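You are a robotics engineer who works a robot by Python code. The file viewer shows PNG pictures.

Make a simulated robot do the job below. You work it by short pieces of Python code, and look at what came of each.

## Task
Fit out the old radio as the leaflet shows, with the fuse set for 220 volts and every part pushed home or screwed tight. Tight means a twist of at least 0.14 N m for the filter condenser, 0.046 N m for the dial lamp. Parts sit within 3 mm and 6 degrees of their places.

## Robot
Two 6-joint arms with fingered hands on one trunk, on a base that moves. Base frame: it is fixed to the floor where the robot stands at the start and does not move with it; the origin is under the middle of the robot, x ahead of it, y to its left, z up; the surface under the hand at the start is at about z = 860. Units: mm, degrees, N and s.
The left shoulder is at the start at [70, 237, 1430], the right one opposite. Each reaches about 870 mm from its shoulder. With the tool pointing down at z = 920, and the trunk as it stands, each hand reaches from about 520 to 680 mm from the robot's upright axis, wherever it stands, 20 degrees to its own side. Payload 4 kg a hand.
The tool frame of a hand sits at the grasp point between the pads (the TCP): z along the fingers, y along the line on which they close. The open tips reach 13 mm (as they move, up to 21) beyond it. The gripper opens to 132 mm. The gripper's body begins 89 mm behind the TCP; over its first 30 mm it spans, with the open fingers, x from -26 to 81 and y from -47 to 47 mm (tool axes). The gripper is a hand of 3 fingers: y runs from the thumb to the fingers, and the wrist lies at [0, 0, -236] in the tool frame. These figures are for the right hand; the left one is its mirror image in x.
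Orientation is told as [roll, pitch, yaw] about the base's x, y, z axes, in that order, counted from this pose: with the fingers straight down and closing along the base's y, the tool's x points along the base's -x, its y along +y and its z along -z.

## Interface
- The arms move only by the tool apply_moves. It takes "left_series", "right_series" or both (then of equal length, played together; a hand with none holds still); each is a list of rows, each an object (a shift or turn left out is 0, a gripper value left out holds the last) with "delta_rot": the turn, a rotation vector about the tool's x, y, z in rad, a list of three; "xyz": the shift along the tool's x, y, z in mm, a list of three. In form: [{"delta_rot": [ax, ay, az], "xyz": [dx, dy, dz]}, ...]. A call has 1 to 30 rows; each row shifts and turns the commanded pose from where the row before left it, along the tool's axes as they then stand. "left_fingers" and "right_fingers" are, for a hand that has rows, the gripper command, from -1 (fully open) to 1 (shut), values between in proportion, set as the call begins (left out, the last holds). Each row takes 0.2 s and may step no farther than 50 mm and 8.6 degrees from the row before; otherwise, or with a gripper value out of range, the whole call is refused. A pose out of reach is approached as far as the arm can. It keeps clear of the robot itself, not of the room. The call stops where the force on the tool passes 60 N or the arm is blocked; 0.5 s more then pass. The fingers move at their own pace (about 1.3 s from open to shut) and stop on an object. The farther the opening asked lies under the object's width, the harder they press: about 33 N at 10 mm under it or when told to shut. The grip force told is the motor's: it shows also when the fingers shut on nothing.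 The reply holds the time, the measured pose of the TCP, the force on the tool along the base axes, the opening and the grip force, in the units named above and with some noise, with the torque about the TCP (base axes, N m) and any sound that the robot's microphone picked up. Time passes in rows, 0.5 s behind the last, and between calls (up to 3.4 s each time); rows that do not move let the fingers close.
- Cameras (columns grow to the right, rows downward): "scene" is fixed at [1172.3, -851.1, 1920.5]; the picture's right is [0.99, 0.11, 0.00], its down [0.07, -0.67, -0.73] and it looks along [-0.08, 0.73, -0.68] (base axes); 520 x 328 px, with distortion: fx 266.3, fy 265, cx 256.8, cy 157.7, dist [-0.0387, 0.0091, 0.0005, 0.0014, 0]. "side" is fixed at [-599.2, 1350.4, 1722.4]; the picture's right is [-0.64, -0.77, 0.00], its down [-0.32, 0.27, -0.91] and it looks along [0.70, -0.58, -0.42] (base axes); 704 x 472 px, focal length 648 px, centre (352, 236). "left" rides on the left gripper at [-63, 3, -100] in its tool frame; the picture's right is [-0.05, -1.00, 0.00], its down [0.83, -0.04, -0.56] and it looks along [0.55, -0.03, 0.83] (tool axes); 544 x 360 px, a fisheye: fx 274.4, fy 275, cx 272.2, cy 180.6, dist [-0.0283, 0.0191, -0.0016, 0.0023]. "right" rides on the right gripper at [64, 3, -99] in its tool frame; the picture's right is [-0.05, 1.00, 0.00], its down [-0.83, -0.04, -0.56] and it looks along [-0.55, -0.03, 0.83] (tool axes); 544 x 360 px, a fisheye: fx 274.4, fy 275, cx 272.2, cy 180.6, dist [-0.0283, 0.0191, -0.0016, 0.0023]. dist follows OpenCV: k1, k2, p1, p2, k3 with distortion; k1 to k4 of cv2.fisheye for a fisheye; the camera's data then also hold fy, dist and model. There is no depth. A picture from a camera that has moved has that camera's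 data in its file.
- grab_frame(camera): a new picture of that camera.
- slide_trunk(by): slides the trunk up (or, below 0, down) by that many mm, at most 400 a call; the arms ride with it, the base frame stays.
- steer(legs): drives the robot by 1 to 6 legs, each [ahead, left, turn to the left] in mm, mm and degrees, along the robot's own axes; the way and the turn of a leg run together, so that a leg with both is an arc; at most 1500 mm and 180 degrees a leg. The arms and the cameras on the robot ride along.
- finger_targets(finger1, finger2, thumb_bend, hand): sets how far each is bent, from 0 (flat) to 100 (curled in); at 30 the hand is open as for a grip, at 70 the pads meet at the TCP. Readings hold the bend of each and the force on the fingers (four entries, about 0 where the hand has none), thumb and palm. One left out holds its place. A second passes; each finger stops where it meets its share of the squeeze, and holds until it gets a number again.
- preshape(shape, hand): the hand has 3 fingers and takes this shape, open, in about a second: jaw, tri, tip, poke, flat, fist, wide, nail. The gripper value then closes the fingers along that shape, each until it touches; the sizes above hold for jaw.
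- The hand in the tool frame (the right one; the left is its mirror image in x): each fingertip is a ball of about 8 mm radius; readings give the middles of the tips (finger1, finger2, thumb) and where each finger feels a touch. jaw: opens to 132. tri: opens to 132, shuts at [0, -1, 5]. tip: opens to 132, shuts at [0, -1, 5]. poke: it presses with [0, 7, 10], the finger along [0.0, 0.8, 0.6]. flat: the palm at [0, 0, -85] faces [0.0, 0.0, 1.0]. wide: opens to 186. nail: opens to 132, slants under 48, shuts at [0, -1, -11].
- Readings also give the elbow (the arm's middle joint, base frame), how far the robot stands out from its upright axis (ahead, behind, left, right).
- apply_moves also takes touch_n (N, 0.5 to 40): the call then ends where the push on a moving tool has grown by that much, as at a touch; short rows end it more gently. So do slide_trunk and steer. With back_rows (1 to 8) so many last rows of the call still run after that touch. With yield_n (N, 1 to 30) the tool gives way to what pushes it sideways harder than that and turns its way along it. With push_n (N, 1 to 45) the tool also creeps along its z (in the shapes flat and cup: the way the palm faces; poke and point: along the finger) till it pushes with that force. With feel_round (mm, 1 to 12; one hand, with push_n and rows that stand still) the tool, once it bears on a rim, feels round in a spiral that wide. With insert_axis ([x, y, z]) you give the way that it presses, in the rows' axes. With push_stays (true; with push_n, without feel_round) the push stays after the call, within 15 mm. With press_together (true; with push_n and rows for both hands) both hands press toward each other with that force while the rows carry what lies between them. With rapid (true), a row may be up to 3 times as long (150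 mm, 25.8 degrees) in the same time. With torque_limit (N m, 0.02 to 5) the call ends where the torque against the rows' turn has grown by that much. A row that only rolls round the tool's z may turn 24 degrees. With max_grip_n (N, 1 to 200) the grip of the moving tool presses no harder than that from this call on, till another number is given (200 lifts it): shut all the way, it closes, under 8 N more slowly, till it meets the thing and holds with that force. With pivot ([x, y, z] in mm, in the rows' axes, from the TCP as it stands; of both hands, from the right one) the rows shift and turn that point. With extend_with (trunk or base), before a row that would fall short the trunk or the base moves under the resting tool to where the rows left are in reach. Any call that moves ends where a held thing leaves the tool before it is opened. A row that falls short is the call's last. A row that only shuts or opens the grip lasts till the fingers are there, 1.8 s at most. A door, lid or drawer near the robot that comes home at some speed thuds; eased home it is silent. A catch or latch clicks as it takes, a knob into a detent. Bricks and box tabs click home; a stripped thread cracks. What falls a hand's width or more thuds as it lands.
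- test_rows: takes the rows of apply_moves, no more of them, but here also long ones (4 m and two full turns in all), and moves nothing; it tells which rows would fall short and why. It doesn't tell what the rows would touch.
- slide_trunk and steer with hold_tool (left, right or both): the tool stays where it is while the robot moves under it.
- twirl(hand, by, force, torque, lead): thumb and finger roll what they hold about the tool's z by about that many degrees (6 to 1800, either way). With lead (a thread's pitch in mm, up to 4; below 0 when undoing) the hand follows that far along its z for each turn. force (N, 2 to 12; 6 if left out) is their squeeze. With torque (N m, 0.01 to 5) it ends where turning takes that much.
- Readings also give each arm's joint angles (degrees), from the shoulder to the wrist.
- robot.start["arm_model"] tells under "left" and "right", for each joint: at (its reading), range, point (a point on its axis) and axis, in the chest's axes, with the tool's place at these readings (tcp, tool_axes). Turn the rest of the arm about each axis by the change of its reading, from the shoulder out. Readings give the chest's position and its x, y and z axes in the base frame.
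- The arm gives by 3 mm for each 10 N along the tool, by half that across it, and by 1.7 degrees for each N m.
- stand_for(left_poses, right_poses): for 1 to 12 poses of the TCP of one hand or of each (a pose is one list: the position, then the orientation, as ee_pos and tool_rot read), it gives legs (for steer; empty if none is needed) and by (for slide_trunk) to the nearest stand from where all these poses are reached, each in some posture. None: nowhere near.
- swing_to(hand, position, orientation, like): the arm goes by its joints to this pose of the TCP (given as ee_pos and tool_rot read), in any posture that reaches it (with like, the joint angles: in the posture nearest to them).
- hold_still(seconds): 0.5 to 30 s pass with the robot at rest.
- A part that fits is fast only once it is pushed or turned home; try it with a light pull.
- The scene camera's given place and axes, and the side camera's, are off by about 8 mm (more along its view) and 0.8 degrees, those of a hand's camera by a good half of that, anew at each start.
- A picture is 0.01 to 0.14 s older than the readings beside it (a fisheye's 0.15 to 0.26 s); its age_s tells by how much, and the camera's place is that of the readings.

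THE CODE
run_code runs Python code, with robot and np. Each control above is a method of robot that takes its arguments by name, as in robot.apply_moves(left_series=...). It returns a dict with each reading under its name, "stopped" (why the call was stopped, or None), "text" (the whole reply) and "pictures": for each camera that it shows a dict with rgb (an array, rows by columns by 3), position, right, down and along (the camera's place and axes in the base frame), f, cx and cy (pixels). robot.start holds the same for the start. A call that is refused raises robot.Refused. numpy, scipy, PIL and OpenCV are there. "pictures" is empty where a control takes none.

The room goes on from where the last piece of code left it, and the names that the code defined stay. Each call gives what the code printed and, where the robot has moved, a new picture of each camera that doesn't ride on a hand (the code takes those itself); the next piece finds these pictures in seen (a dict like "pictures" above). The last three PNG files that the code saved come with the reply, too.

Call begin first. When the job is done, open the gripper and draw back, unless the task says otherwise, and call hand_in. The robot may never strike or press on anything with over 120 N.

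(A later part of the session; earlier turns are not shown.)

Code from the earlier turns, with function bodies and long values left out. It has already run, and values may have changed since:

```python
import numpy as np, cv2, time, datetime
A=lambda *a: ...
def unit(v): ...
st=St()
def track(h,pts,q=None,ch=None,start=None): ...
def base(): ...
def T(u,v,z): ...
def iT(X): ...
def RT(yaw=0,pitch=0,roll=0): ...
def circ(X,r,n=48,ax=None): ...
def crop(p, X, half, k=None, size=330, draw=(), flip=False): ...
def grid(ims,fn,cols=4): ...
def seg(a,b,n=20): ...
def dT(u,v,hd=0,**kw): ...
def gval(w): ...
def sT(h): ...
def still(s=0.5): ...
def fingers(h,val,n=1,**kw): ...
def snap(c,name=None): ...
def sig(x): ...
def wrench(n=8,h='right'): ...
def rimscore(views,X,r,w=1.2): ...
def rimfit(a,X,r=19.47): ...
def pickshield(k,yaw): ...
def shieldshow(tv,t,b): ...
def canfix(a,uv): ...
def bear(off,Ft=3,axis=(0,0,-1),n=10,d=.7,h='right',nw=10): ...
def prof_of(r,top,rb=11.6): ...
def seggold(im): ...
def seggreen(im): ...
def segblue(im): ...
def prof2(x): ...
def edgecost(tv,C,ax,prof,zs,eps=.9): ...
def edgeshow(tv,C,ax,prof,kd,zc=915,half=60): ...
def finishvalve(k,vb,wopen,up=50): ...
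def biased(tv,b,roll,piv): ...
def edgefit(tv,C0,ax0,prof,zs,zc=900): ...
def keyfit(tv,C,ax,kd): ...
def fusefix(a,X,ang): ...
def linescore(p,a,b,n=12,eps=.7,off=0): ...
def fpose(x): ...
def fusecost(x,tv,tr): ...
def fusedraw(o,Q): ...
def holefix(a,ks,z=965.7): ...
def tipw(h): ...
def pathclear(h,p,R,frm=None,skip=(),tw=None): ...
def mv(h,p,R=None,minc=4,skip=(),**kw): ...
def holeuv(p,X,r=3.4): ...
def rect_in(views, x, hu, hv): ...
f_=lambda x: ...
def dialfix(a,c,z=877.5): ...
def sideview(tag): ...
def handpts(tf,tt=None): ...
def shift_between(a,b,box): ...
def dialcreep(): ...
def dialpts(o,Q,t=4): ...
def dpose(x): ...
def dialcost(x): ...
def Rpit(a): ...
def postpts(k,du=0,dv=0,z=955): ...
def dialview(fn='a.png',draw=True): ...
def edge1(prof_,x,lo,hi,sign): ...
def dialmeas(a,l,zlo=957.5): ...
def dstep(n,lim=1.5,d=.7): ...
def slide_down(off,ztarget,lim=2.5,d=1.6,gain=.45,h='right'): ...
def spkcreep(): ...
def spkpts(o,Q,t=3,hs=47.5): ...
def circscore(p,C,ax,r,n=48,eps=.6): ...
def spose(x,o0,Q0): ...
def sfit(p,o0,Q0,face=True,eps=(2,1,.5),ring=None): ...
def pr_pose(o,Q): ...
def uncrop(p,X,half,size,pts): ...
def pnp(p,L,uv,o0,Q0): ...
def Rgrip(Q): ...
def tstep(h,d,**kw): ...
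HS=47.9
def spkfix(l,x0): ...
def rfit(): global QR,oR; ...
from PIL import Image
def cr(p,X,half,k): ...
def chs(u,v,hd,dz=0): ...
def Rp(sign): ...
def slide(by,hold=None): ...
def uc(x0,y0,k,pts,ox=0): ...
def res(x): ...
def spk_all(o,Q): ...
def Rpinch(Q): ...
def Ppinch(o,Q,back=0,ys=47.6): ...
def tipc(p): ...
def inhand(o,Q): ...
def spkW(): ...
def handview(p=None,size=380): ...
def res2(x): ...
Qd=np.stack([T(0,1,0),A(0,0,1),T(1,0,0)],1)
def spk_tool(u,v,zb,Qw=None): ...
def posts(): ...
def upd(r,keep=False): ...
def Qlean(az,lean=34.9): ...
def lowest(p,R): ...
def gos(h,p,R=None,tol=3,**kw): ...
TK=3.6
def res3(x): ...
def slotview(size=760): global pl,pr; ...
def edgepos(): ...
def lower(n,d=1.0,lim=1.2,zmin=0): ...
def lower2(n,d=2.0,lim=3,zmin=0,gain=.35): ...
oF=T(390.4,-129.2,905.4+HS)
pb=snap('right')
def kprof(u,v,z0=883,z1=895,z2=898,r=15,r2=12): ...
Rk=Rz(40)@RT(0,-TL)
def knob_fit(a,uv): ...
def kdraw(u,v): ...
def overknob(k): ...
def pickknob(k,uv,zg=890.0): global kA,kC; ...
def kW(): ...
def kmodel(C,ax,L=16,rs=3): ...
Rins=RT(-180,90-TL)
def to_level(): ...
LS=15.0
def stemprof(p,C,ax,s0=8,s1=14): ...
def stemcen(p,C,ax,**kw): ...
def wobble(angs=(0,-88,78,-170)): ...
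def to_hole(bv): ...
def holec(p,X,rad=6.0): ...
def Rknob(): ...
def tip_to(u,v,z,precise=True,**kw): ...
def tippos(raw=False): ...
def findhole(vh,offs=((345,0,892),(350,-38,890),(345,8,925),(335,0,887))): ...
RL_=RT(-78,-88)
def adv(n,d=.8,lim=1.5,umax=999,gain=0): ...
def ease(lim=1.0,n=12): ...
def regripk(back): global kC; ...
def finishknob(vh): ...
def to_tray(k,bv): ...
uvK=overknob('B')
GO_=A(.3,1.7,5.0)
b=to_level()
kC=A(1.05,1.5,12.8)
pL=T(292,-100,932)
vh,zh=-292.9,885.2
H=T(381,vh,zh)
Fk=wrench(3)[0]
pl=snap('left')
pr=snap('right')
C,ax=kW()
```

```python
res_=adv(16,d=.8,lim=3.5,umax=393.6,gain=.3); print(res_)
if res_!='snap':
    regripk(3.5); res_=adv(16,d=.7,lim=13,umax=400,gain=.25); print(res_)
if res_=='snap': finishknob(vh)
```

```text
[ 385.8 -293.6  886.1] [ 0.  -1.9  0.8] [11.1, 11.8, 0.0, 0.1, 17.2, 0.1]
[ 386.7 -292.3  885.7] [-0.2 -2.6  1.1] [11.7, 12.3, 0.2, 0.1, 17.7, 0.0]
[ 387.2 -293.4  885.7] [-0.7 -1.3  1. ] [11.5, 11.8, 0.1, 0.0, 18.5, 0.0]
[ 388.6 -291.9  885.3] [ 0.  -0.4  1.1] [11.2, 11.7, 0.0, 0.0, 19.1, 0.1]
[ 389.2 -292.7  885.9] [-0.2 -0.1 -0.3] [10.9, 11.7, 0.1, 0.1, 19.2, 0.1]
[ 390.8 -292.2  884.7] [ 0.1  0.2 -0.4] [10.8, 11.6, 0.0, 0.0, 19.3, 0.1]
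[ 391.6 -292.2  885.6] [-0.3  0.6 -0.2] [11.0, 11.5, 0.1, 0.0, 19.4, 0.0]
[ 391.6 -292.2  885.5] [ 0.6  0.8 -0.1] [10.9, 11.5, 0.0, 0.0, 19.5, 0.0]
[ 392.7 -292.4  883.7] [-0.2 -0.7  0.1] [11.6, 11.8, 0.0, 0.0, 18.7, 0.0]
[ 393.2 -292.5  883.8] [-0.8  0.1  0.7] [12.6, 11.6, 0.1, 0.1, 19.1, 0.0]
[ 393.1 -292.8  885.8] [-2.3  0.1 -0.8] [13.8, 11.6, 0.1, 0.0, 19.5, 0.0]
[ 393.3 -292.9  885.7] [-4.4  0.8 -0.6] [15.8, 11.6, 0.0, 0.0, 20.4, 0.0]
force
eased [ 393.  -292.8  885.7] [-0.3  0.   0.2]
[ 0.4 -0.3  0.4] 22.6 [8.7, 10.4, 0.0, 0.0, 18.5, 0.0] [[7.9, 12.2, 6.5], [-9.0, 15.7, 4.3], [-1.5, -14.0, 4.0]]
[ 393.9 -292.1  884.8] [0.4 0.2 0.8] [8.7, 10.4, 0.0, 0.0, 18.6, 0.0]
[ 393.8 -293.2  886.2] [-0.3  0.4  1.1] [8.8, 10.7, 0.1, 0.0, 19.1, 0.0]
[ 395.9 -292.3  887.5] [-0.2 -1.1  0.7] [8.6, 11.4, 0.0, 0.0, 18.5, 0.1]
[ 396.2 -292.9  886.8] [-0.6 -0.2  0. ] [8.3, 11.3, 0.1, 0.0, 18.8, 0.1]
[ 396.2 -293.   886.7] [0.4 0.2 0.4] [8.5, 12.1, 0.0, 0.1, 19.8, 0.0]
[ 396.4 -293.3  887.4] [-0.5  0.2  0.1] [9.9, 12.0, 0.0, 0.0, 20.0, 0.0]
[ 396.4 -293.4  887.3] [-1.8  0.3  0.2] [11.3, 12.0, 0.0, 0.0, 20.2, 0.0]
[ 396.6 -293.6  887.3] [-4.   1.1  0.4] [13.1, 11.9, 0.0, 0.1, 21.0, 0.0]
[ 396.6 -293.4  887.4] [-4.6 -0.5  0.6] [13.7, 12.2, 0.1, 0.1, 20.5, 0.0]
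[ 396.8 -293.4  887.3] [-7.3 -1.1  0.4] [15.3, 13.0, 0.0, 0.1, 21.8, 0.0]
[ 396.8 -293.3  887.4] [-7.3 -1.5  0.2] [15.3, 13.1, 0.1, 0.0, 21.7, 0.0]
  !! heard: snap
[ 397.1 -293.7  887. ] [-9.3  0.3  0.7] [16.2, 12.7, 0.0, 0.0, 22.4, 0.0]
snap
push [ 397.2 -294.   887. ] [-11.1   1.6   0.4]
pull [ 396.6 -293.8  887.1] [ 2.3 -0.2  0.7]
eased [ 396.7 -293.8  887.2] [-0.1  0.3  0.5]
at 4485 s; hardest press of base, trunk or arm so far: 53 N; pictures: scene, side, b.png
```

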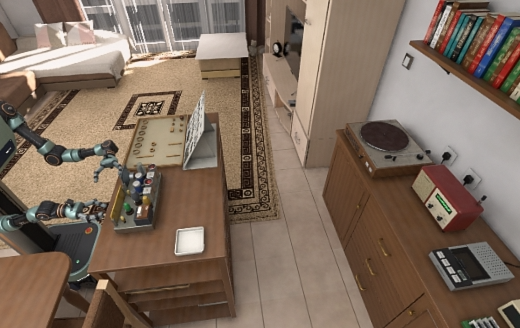

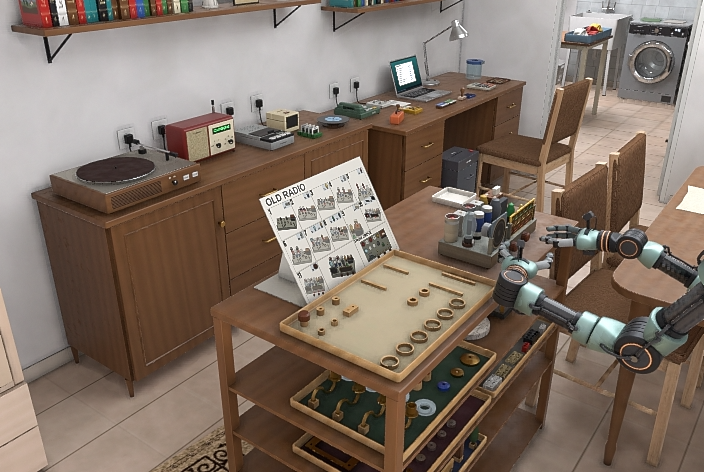

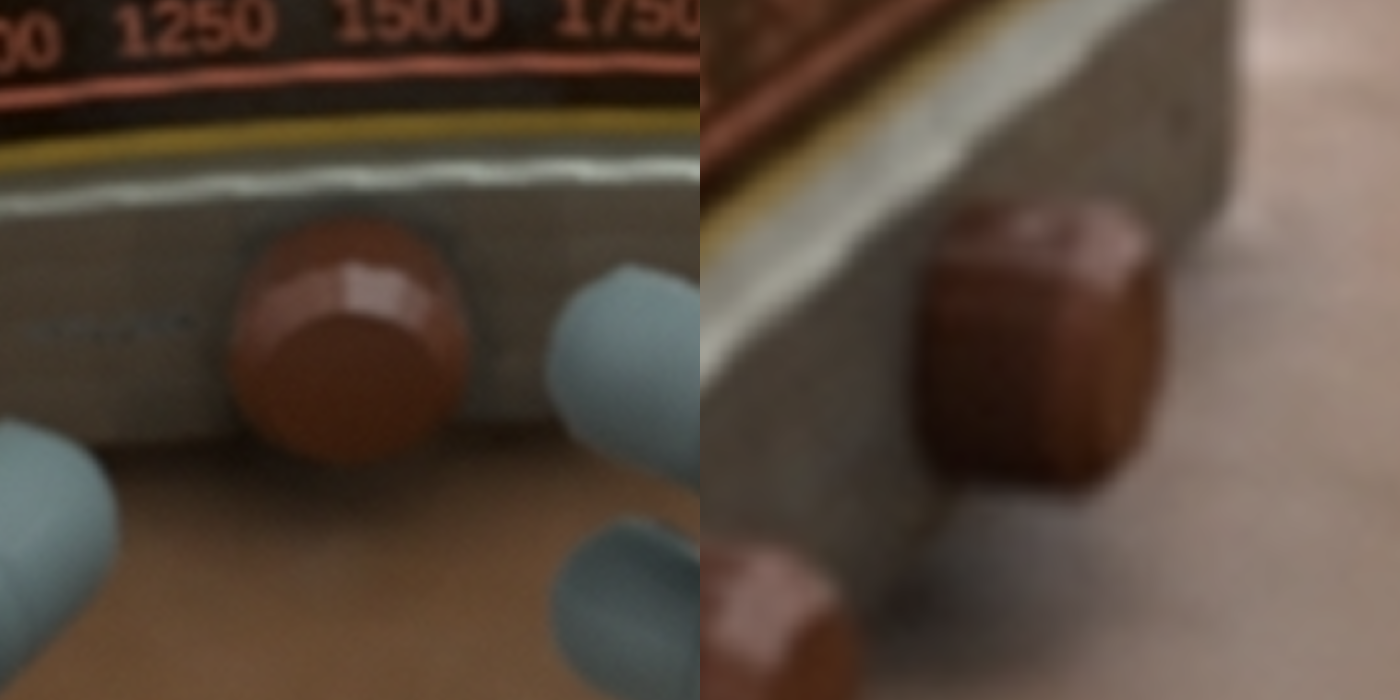

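```python
to_tray('C',715)
uvK=overknob('C')
print(pathclear('right',T(*uvK,890.6)-Rk@GO_,Rk,skip=('knobC',)))
```

```text
trunk [-845.0, 95.0] None
right t 4490.7 uvz [ 303.7 -291.2 1117.3] rpy [ -1.3  78.8 178.7] F [ 0.4  0.  -0.3] M [-0.0, 0.041, 0.0] w 35.1 g 0.0 q [ -8  -1   0 120  -1 -33  90]
base [-461.6  629.    13.7]
base uv [-295.72  721.99]
(array([  29.,    6.,    0.,   78.,   13.,  -99., -130.]), np.float64(9.9), np.float64(0.1))
base [-183.1  686.4   14.1]
base uv [-11.61 710.31]
right t 4511.8 uvz [580.2 476.4 974.8] rpy [  0.2 -11.   40.6] F [-0.7 -0.1  0.3] M [0.005, -0.022, -0.01] w 33.2 g 0.0 q [  28    4    0   81   12 -101 -129]
left t 4511.8 uvz [ 485.9  743.5 1091.5] rpy [  0.1 -75.  -90.2] F [-0.  -0.6  0. ] M [-0.017, 0.015, 0.02] w 99.7 g 0.0 q [ 15   3   0  90  79 -94  15]
(array([  37.,    6.,    0.,   52.,   13.,  -81., -135.]), np.float64(19.4), np.float64(0.0))
[616.84 455.42] [617.11 455.93]
right t 4516.4 uvz [617.2 456.1 922. ] rpy [ -0.  -11.1  39.9] F [0.2 0.6 0.1] M [-0.01, 0.002, 0.0] w 33.2 g 0.0 q [  34    6    0   62   12  -87 -132]
[[11.6, 23.9, 4.1], [-11.2, 24.7, 5.2], [-0.2, -25.7, 4.8]]
(7.3, 'rimB')
at 4516 s; hardest press of base, trunk or arm so far: 53 N; pictures: scene, side, b.png
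```

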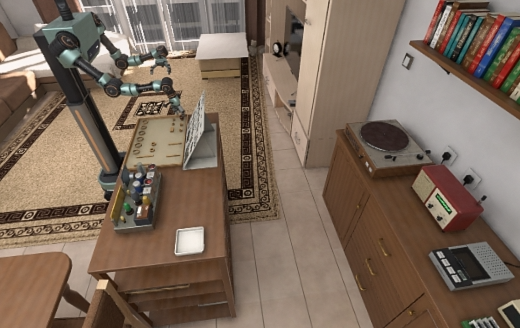

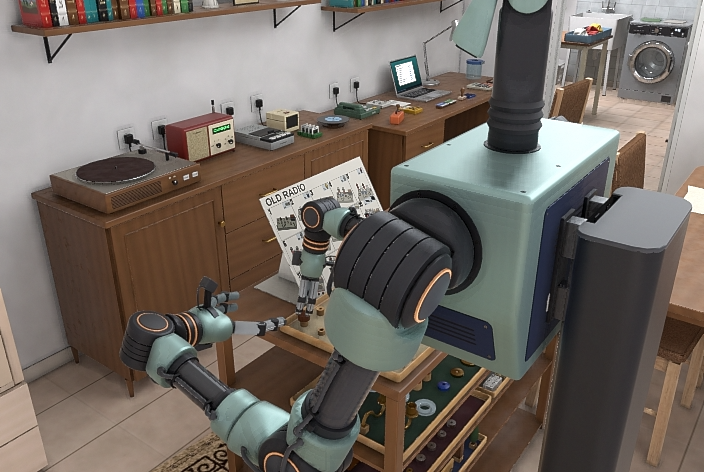

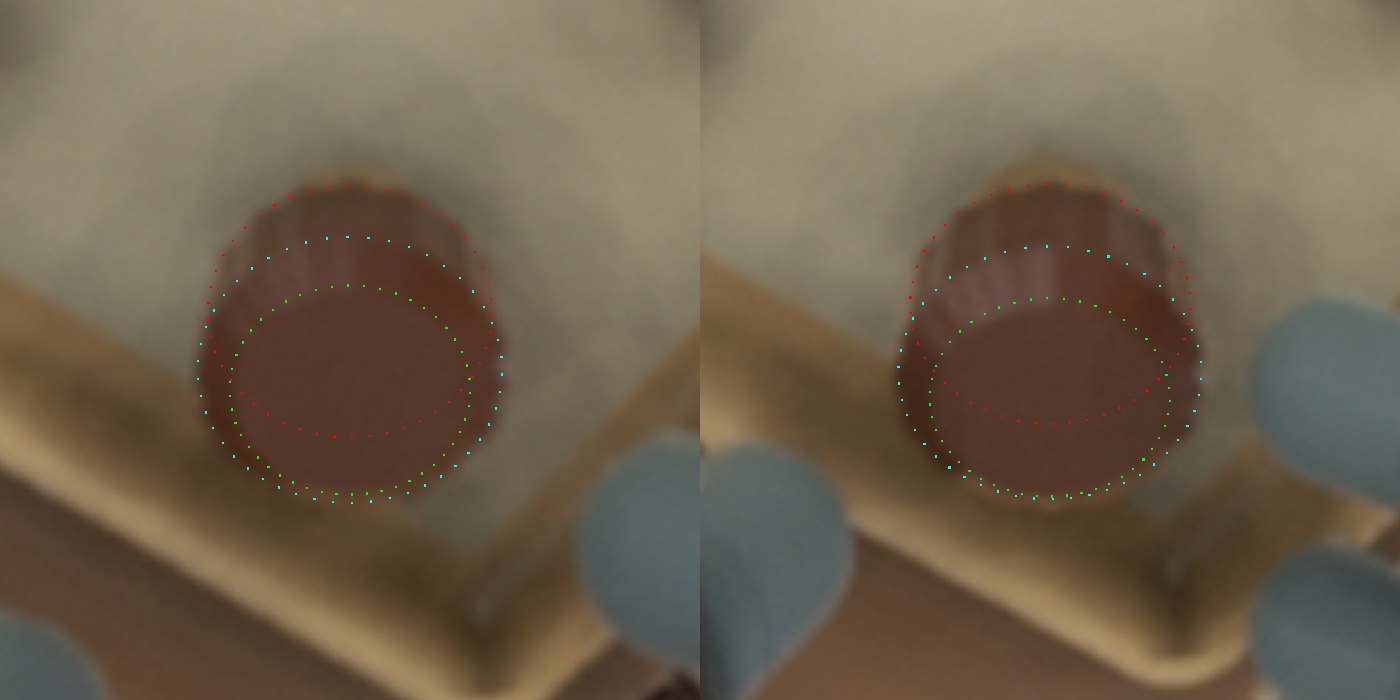

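```python
pickknob('C',uvK,890.8)
b=to_level()
pL=T(b[0]+645,b[1]-45,1125); gos('left',pL,RT(-90,-85))
gos('right',T(b[0]+610,b[1]-238,1085),Rins); still(.5)
kA=unit(A(np.sin(np.radians(9.8)),0,np.cos(np.radians(9.8)))); kC=A(1.1,1.7,kC[2])
pr=snap('right'); C,ax=kW(); grid([crop(pr,C,35,size=700,draw=kmodel(C,ax,LS))],'a.png',1)
dtip=wobble((0,-88,76,-170))
```

```text
[-0.38  0.34  0.  ] 23.2 [3.3, 3.7, 0.1, 0.0, 7.0, 0.1]
[-0.47 -0.27 -0.18] 22.1 [8.6, 9.1, 0.0, 0.0, 17.2, 0.0] [[7.7, 14.5, 5.3], [-9.0, 15.3, 4.0], [0.1, -13.1, 3.9]] [[12.1, 18.8, 4.9], [-12.1, 19.6, 5.1], [0.0, -18.9, 4.0]]
relieved [-0.24  0.54  0.11]
underside centre in tool [ 1.5   2.61 13.35] [0.19 0.01 0.98]
[-0.34 -0.03 -0.04]
[-0.64 -0.16  0.03]
[-0.18  0.07 -0.21]
[0.31 0.57 0.1 ]
[-0.21 -0.08  0.  ]
[-0.32 -0.23  0.2 ]
base [-466.2  620.1   14.1]
base uv [-302.34  714.46]
(array([ -6.,   2.,   0., 110.,   1., -26.,  92.]), np.float64(9.2), np.float64(0.1))
right t 4543.8 uvz [ 307.9  479.2 1084.7] rpy [ -0.2  79.  179.8] F [-0.2 -0.8 -0.3] M [-0.005, 0.022, 0.0] w 21.9 g 19.8 q [ -7  -1   0 112   0 -26  90]
0 [1.55 1.62] 90.0
-88 [2.6  2.66] 1.9
76 [2.33 2.32] 165.8
-170 [2.77 2.82] -79.9
tip offset (x,y), bias [-0.56 -0.14  2.38] res [ 0.21 -0.2  -0.18  0.16]
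at 4577 s; hardest press of base, trunk or arm so far: 53 N; pictures: scene, side, a.png, b.png
```

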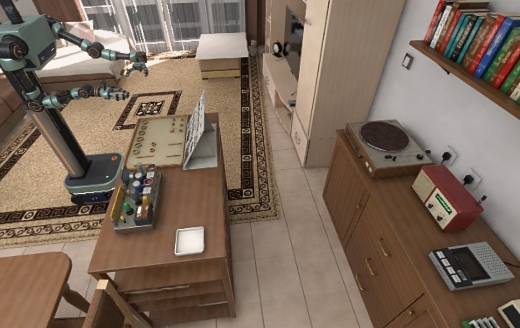

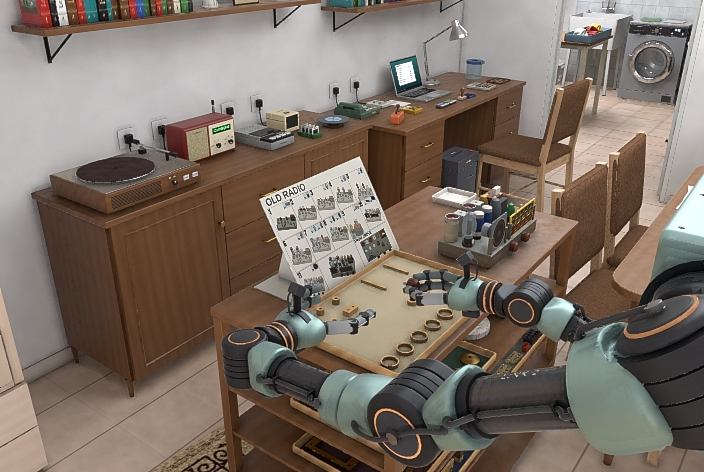

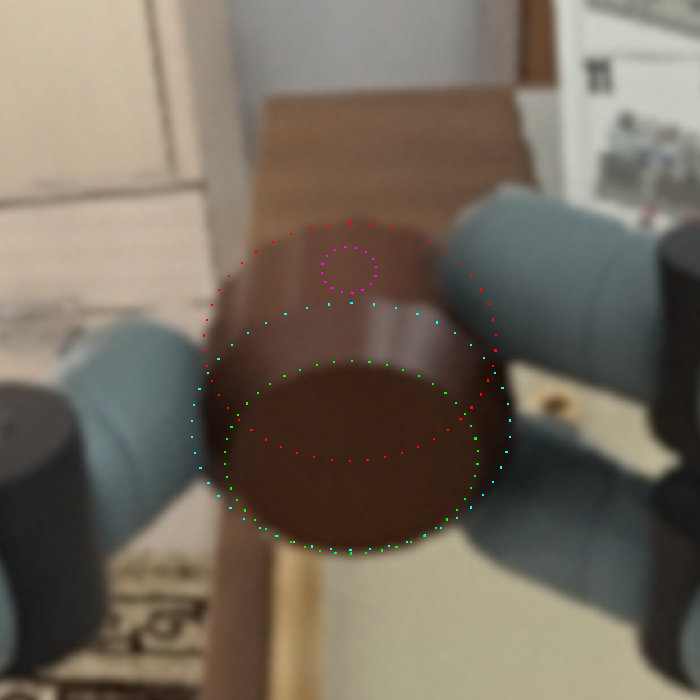

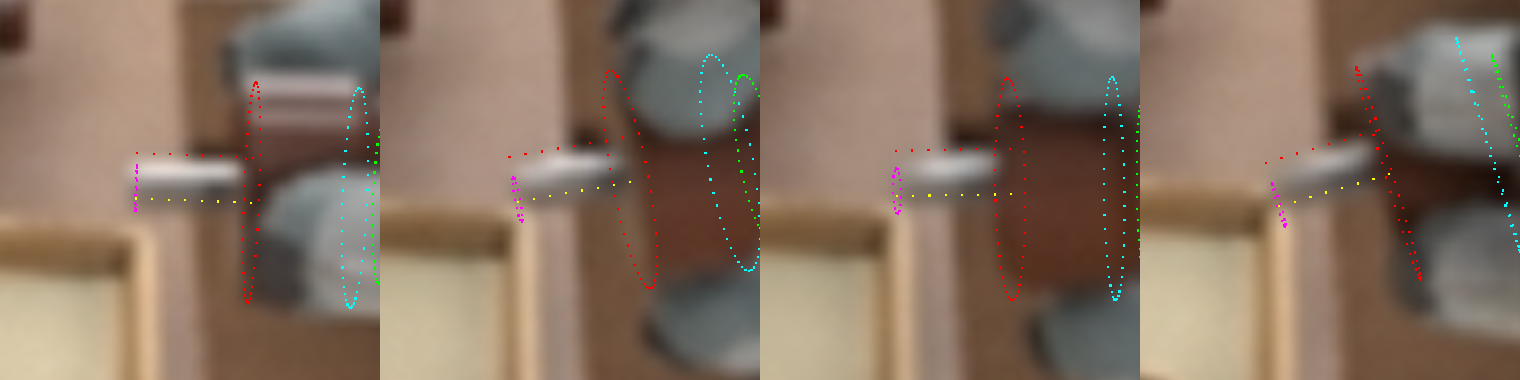

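```python
kC=kC+A(-.3,.05,0)
to_hole(-50)
tip_to(330,-335,897,precise=False,step=15); print(iT(st.r['right_elbow']))
tip_to(332,-374,895,precise=False,step=15); print(iT(st.r['right_elbow'])); sT('right')
obs=findhole(-374,offs=((335,0,889),(345,0,887),(345,-10,887),(350,0,886))); print(iT(st.r['right_elbow']))
```

```text
base [-269.3 -112.4   15.3]
base uv [-288.49  -43.91]
right t 4583.2 uvz [ 306.4 -271.1 1113.1] rpy [ -0.9  79.  179.9] F [-1.5  0.3 -0.3] M [0.019, -0.005, -0.03] w 22.0 g 20.0 q [ -8  -2   0 119  -1 -32  88]
left t 4583.2 uvz [ 309.2  -56.6 1145.6] rpy [  0.2 -84.8 -84.4] F [ 0.7 -0.8 -0.1] M [0.022, 0.005, -0.01] w 99.7 g 0.0 q [ 31  -2   0  69  82 -85  11]
trunk [-640.0, 300.0] None
right t 4586.7 uvz [ 307.2 -270.6  911.7] rpy [ -1.   79.1 179.8] F [-0.7  0.7 -0.6] M [-0.024, -0.015, 0.01] w 22.0 g 20.0 q [ -8  -2   0 119  -1 -31  88]
left t 4586.7 uvz [308.7 -57.1 944.2] rpy [  0.7 -84.9 -84.9] F [ 0.3 -0.2  0.6] M [-0.015, 0.024, 0.04] w 99.7 g 0.1 q [ 31  -3   0  69  82 -85  10]
[-239.16 -358.18  885.3 ]
[-240.92 -414.02  905.6 ]
right t 4589.7 uvz [ 304.1 -371.9  896.1] rpy [  0.   80.2 180. ] F [-0.7 -0.3  0.1] M [0.024, 0.015, 0.01] w 22.0 g 20.1 q [-11  24   0 114  -4 -24 118]
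[ 381.   -373.16  885.15] 2.87
[ 381.   -372.61  885.58] 2.82
[ 381.   -372.27  885.21] 2.81
[ 381.   -373.06  885.02] 2.79
[-223.63 -400.08  895.4 ]
at 4602 s; hardest press of base, trunk or arm so far: 53 N; pictures: scene, side, b.png
```

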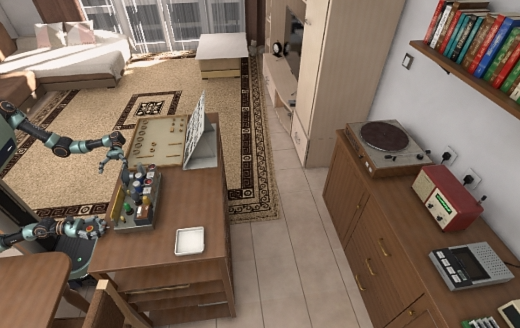

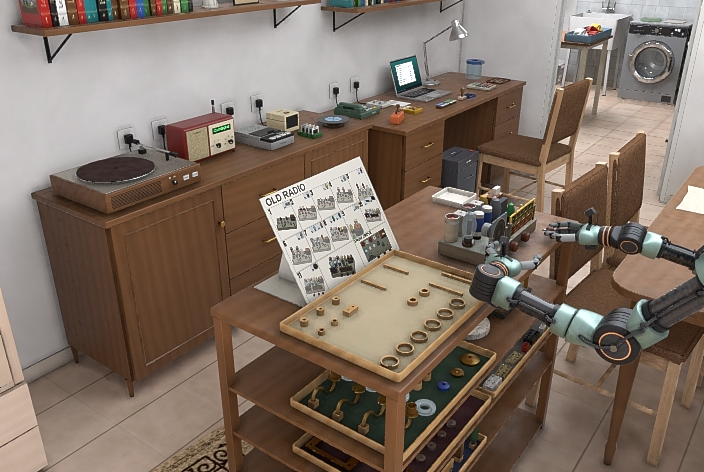

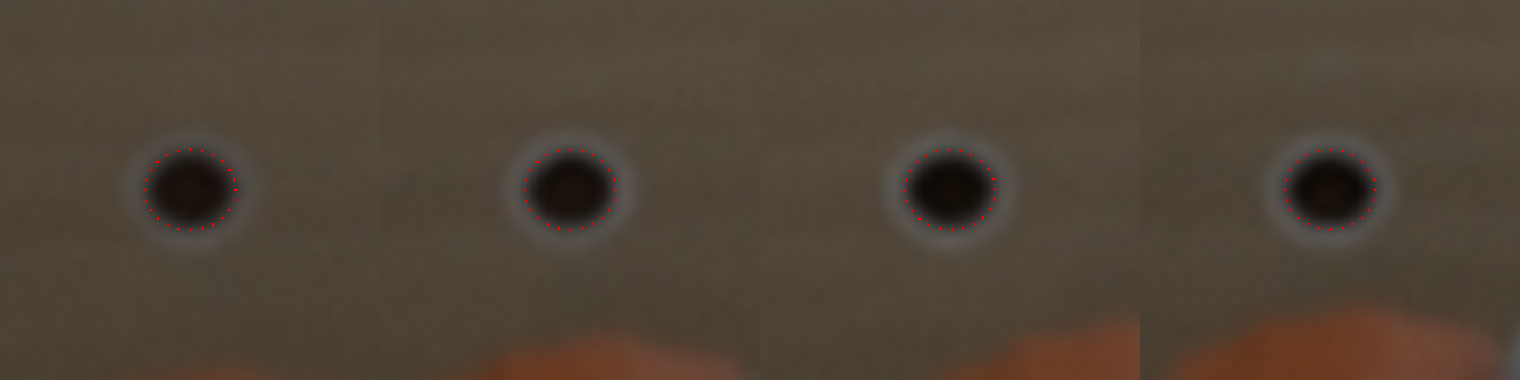

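```python
pL=T(295,-92,932); print(track('left',[(pL,RL_)]),pathclear('left',pL,RL_)); gos('left',pL,RL_)
vh,zh=-372.8,885.2
tip_to(373,vh,zh,step=5); still(1)
pl=snap('left'); pr=snap('right'); C,ax=kW(); H=T(381,vh,zh)
grid([crop(pl,H-T(8,0,0),22,size=700,draw=kmodel(C,ax,LS)+[circ(H,3.3,24,T(1,0,0))]),crop(pr,C,35,size=700,draw=kmodel(C,ax,LS))],'a.png',2)
tip_to(378,vh,zh,step=3); Fk=wrench(3)[0]; print(Fk)
print(adv(12,umax=385.5,lim=2.2,gain=.2))
pl=snap('left'); pr=snap('right'); C,ax=kW()
grid([crop(pl,H-T(8,0,0),22,size=700),crop(pr,C,35,size=700,draw=kmodel(C,ax,LS))],'b.png',2)
```

```text
(array([ 25.,  -9.,   0.,  73.,  77., -77.,   9.]), np.float64(13.8), np.float64(0.0)) (17.6, 'p1')
[ 0.05 -0.07 -0.36]
[ 380.9 -373.8  885.1] [-0.2  0.3 -0.1] [10.4, 11.5, 0.1, 0.0, 18.1, 0.1]
[ 379.8 -372.5  885.6] [-0.1  0.1  0.3] [10.4, 11.5, 0.0, 0.0, 18.2, 0.1]
[ 379.8 -374.   885.3] [0.1 0.1 0.2] [10.4, 11.6, 0.0, 0.1, 18.1, 0.0]
[ 380.7 -373.9  884.6] [0.2 0.3 0. ] [10.5, 11.7, 0.0, 0.1, 18.1, 0.1]
[ 381.3 -373.5  884.8] [-0.1 -0.1  0.2] [10.4, 11.6, 0.0, 0.0, 18.1, 0.1]
[ 382.7 -371.9  885. ] [0.1 0.1 0.1] [10.3, 11.6, 0.1, 0.0, 18.1, 0.0]
[ 384.  -373.8  885.9] [-1.1  1.1  0.9] [10.5, 11.3, 0.0, 0.0, 18.8, 0.0]
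[ 385.  -372.9  886.9] [-0.4  0.4  0.8] [11.0, 11.3, 0.0, 0.1, 18.7, 0.0]
[ 385.6 -372.3  886.6] [-0.5  0.1  0.9] [11.4, 11.4, 0.0, 0.0, 18.3, 0.0]
deep
at 4619 s; hardest press of base, trunk or arm so far: 53 N; pictures: scene, side, a.png, b.png
```

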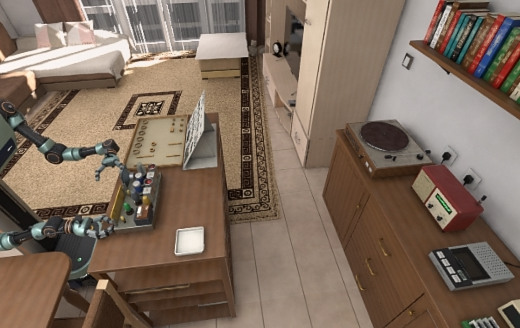

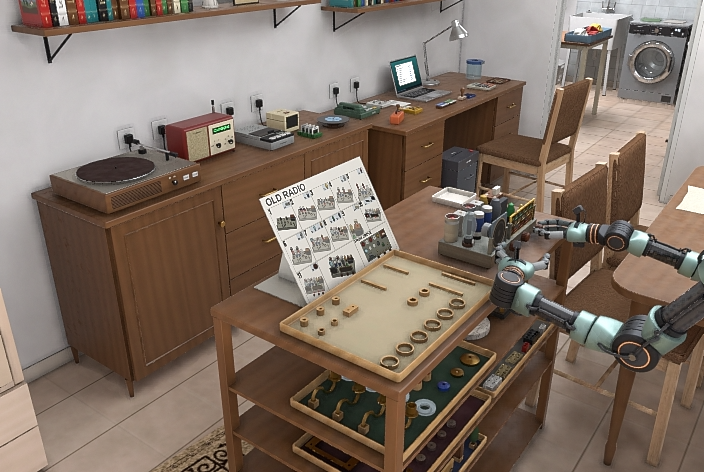

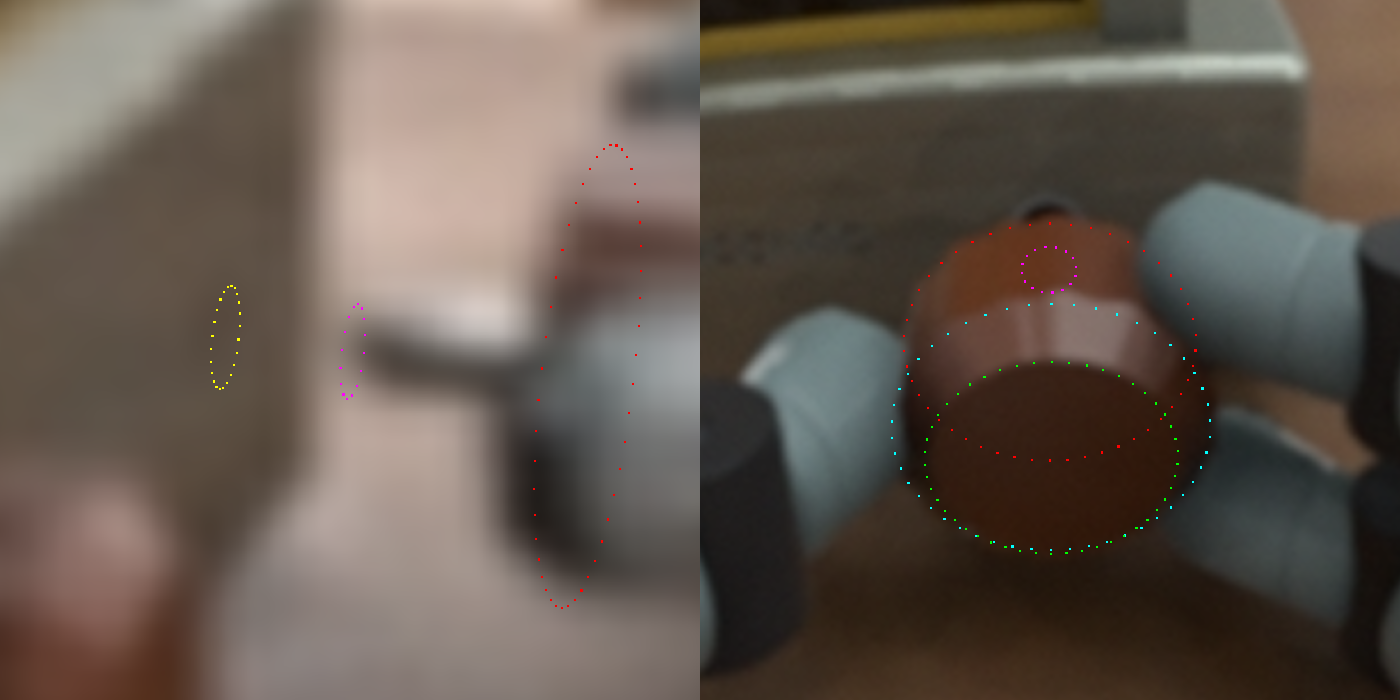

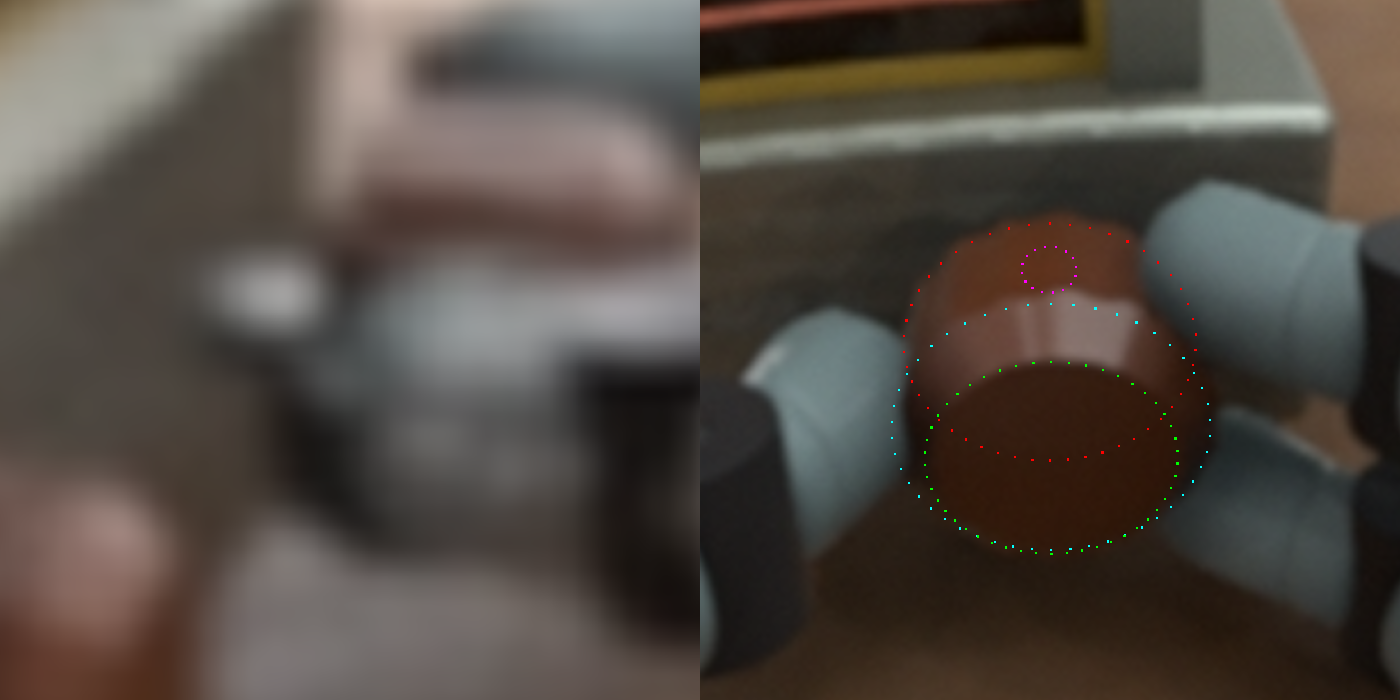

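```python
res_=adv(16,d=.8,lim=3.5,umax=393.6,gain=.3); print(res_)
if res_!='snap':
    regripk(3.5); res_=adv(16,d=.7,lim=13,umax=400,gain=.25); print(res_)
if res_=='snap': finishknob(vh)
```

```text
[ 385.9 -372.6  886.5] [-0.4  0.1  1.2] [11.2, 11.2, 0.0, 0.0, 18.6, 0.1]
[ 387.5 -372.7  885.5] [0.3 0.7 1. ] [11.1, 11.5, 0.0, 0.1, 18.4, 0.0]
[ 387.5 -372.7  885.5] [ 0.4 -0.1  0.9] [11.1, 11.5, 0.0, 0.1, 18.4, 0.0]
[ 387.8 -372.9  885.9] [-0.2  0.1  0.6] [10.9, 11.5, 0.1, 0.1, 18.4, 0.0]
[ 389.2 -372.9  886.6] [-0.6  0.4 -0.2] [10.6, 11.5, 0.0, 0.0, 18.7, 0.0]
[ 389.1 -372.7  886.2] [-0.6 -0.1  0.7] [11.1, 11.6, 0.1, 0.0, 18.2, 0.1]
[ 390.9 -373.7  885.3] [-0.5  0.4 -0.4] [10.4, 11.7, 0.0, 0.0, 18.7, 0.1]
[ 390.9 -373.7  885.4] [-0.5  0.5 -1.1] [10.3, 11.6, 0.0, 0.0, 18.9, 0.1]
[ 391.4 -372.6  885.1] [-1.5  1.7 -0.6] [10.4, 11.3, 0.1, 0.1, 19.4, 0.1]
[ 393.1 -372.8  885.7] [-0.4 -0.1  1. ] [11.3, 11.7, 0.1, 0.1, 18.2, 0.1]
[ 393.6 -372.9  886. ] [-1.1 -0.  -0.9] [11.1, 12.2, 0.0, 0.0, 18.3, 0.1]
[ 393.1 -372.8  885.7] [-4.   0.7 -2. ] [12.3, 11.8, 0.1, 0.1, 19.6, 0.0]
force
eased [ 392.9 -372.7  885.5] [-0.4 -1.2  0. ]
[0.1 0.7 0.2] 21.0 [6.8, 8.9, 0.0, 0.0, 16.0, 0.1] [[8.4, 15.5, 6.2], [-9.0, 16.7, 4.9], [-0.7, -11.9, 4.0]]
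[ 394.2 -371.7  885.5] [0.4 0.3 0.5] [6.7, 9.0, 0.0, 0.1, 16.2, 0.1]
[ 395.5 -372.7  885.7] [-0.5  1.1  1.1] [6.9, 9.0, 0.0, 0.0, 16.8, 0.1]
[ 395.4 -372.7  885.5] [-0.9  1.2  0.9] [6.2, 8.1, 0.1, 0.1, 15.2, 0.0]
[ 396.  -372.3  886.1] [-0.4 -0.1  0.6] [6.1, 8.8, 0.0, 0.0, 14.4, 0.0]
  !! heard: snap
[ 395.5 -371.4  885.2] [-3.2 -1.7  0.6] [9.0, 12.8, 0.0, 0.0, 20.1, 0.0]
snap
push [ 395.6 -371.2  885.1] [-4.1 -1.6  0.4]
pull [ 395.2 -371.1  885.1] [ 2.5 -3.   0.4]
eased [ 395.8 -371.4  886.6] [ 0.8  0.1 -1.5]
at 4664 s; hardest press of base, trunk or arm so far: 53 N; pictures: scene, side, b.png
```

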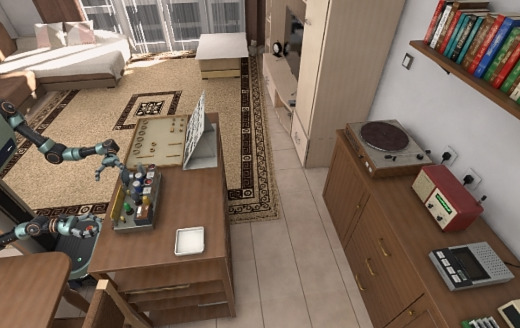

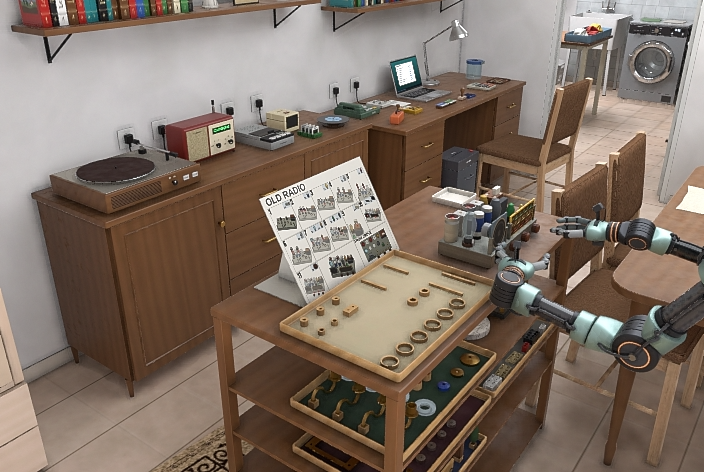

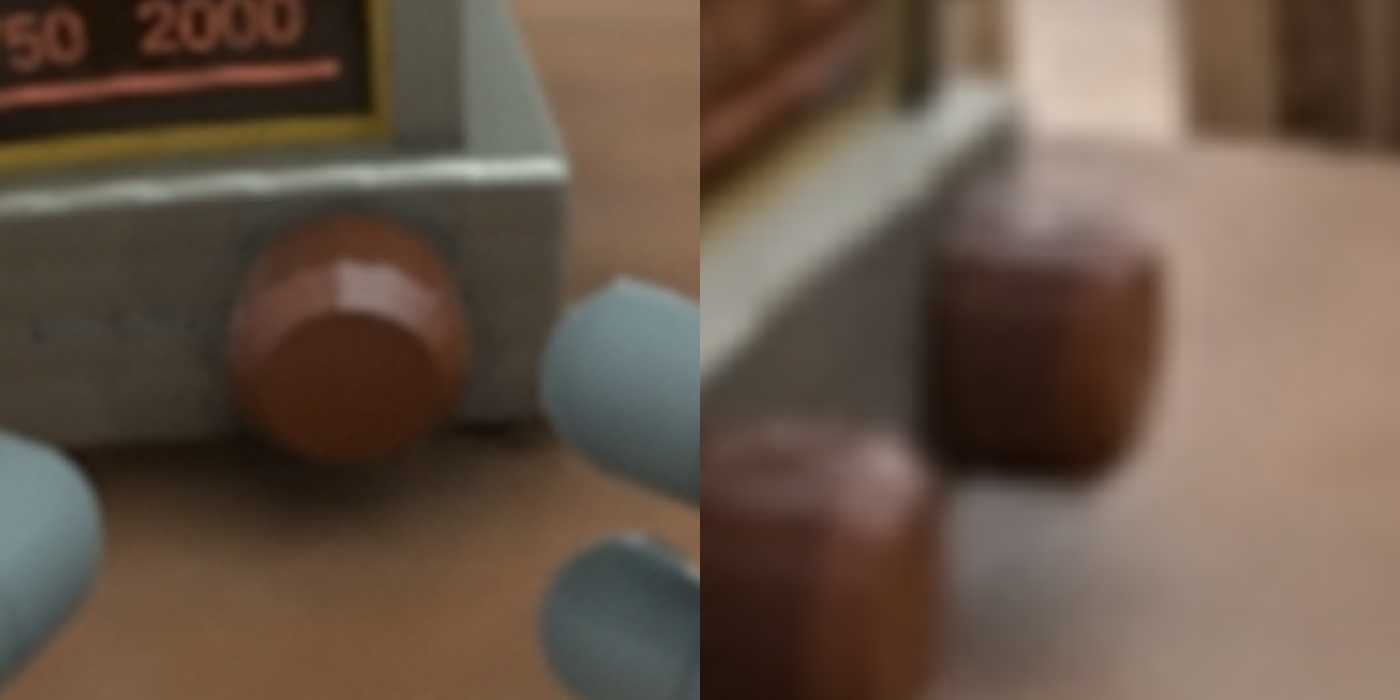

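```python
b=iT((*base()[:2],0))
gos('left',T(b[0]+570,b[1]+40,960),RT(-85,-85))
gos('right',T(285,b[1]-235,915),Rins); fingers('right',-1,max_grip_n=200)
gos('right',T(285,b[1]-235,960),RT(-180,88)); still(.7); pf=snap('right')
Image.fromarray(pf['rgb']).resize((1360,900),Image.LANCZOS).save('a1.png')
slide(st.r['trunk travel left (down, up)'][1]-5); still(.5)
dT(-150,20); b=iT((*base()[:2],0))
pts=[(T(b[0]+560,b[1]-255,1200),RT(-180,70)),(T(b[0]+600,b[1]-255,1110),RT(-180,25))]
print(track('right',pts))
for p_,R_ in pts: gos('right',p_,R_)
still(.7); pt=snap('right'); sT('right')
Image.fromarray(pt['rgb']).resize((1360,900),Image.LANCZOS).save('a2.png')
```

```text
trunk [-935.0, 5.0] None
base [-148.8  -14.8   13.7]
base uv [-147.96   21.64]
(array([ 21.,   1.,   0.,  97.,   1., -93.,  90.]), np.float64(17.9), np.float64(0.1))
right t 4680.7 uvz [ 453.8 -236.4 1110.4] rpy [   0.1   25.  -180. ] F [-0.2  0.4  0.8] M [0.0, 0.0, 0.01] w 131.7 g 0.1 q [ 21  -1   0  98  -1 -94  89]
at 4681 s; hardest press of base, trunk or arm so far: 53 N; pictures: scene, side, a1.png, a2.png
```

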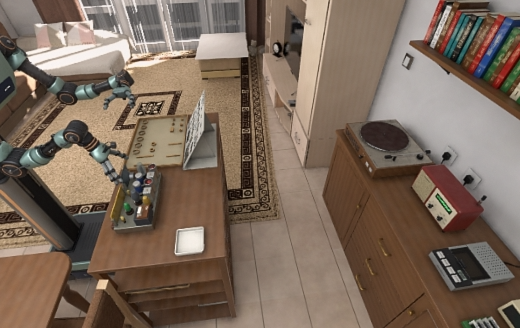

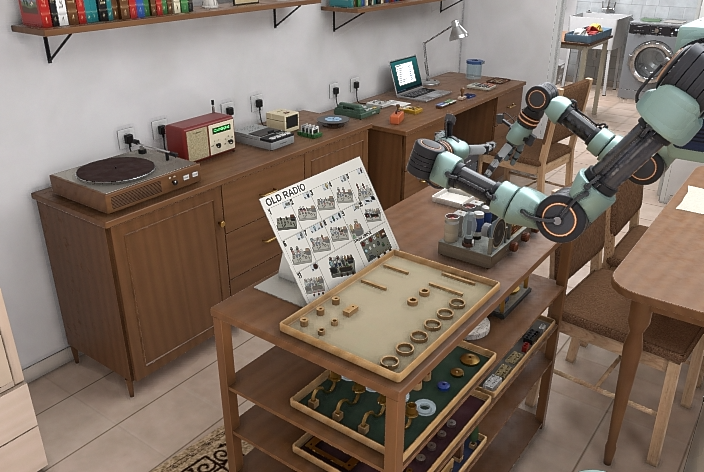

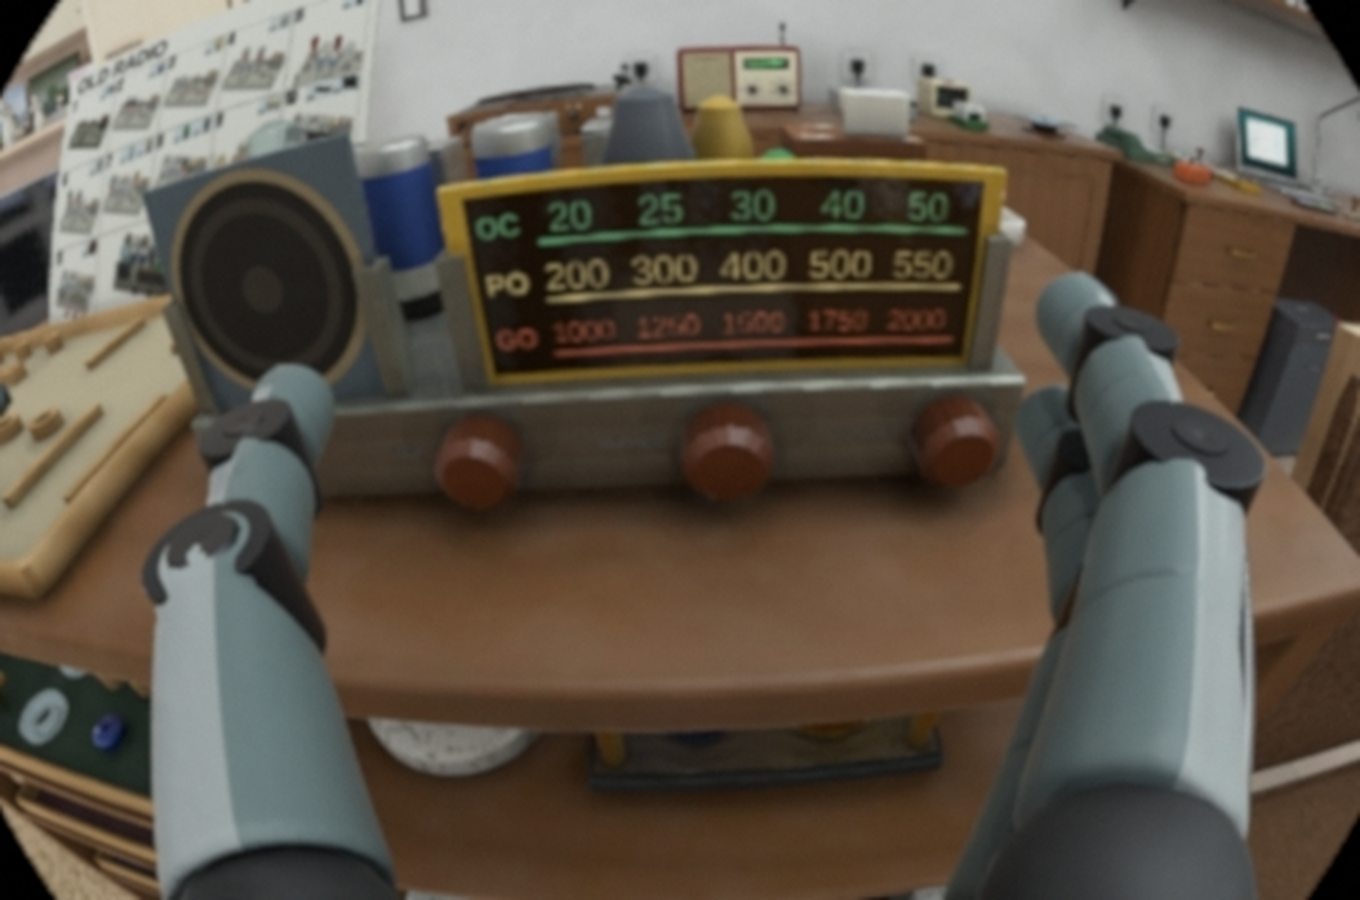

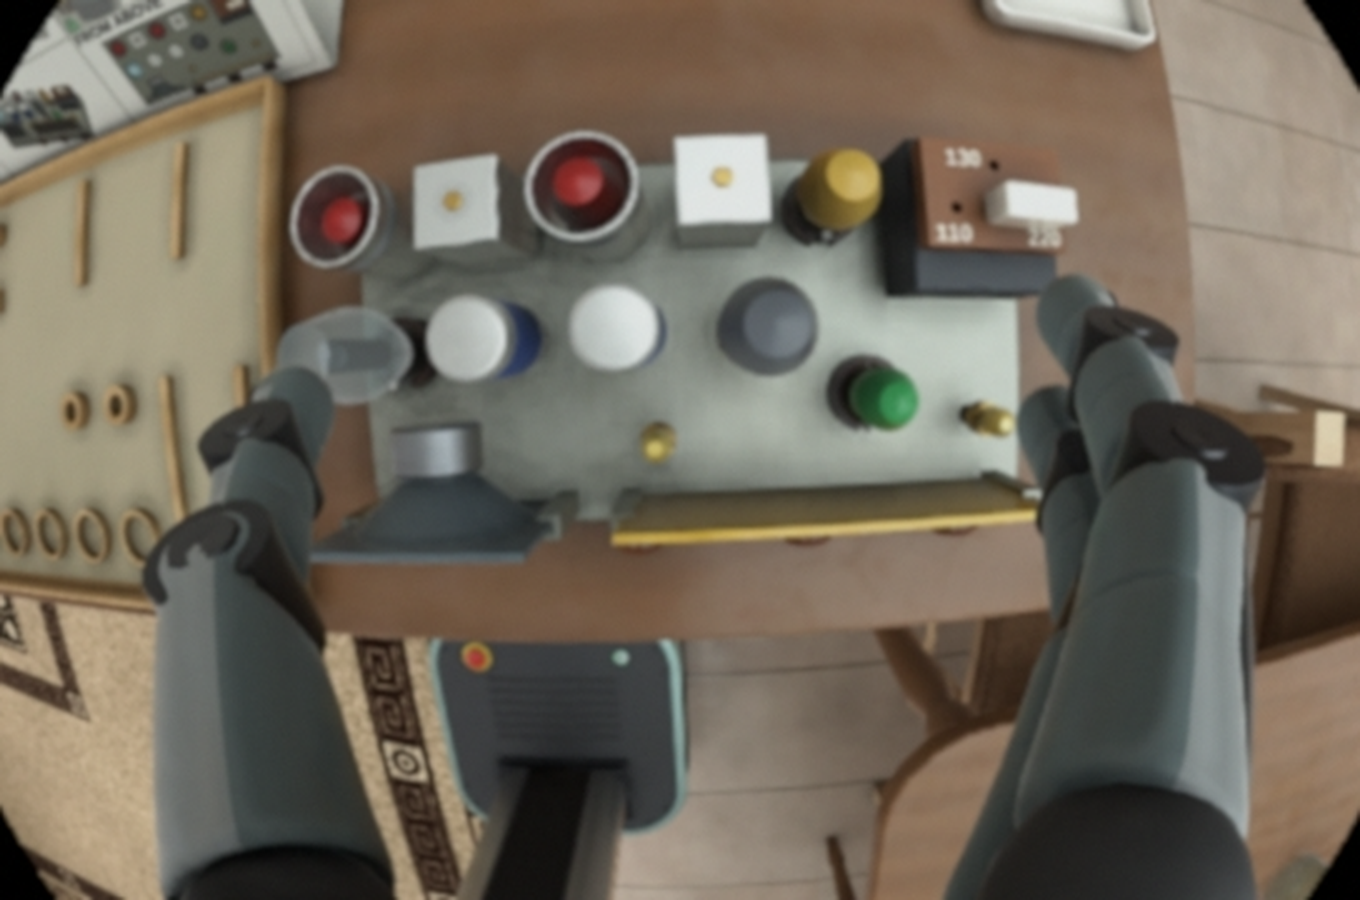

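```python
o_,Q_=sfit(pf,T(391,-129.2,953.3),Qd,eps=(1.5,1,.6),ring=41.0)
print('speaker face centre',iT(o_),'normal',iT(Q_[:,2]),'up',iT(Q_[:,1]))
dlq=[np.vstack([seg(T(392.2,-206,905.4),T(392.2,-206,977.5),12),seg(T(392.2,-206,977.5),T(392.2,-386,977.5),24),seg(T(392.2,-386,977.5),T(392.2,-386,905.4),12)])]
grid([crop(pf,T(391,-129,953),75,size=500,draw=spkpts(oF,Qd,TK,HS)[:1]),crop(pf,T(391,-296,930),110,size=500,draw=dlq),crop(pt,T(400,-129,990),70,size=500,draw=spkpts(oF,Qd,TK,HS))],'b.png',3)
im=Image.fromarray(pb['rgb']).crop((0,150,80,240)).rotate(180).resize((640,720),Image.LANCZOS)
im2=Image.fromarray(pt['rgb']).crop((100,40,440,240)).resize((880,518),Image.LANCZOS)
W=Image.new('RGB',(1520,720)); W.paste(im,(0,0)); W.paste(im2,(640,100)); W.save('a.png')
```

```text
speaker face centre [ 393.03 -127.14  952.47] normal [ 1.   -0.01  0.  ] up [-0.   -0.01  1.  ]
at 4681 s; hardest press of base, trunk or arm so far: 53 N; pictures: b.png, a.png
```

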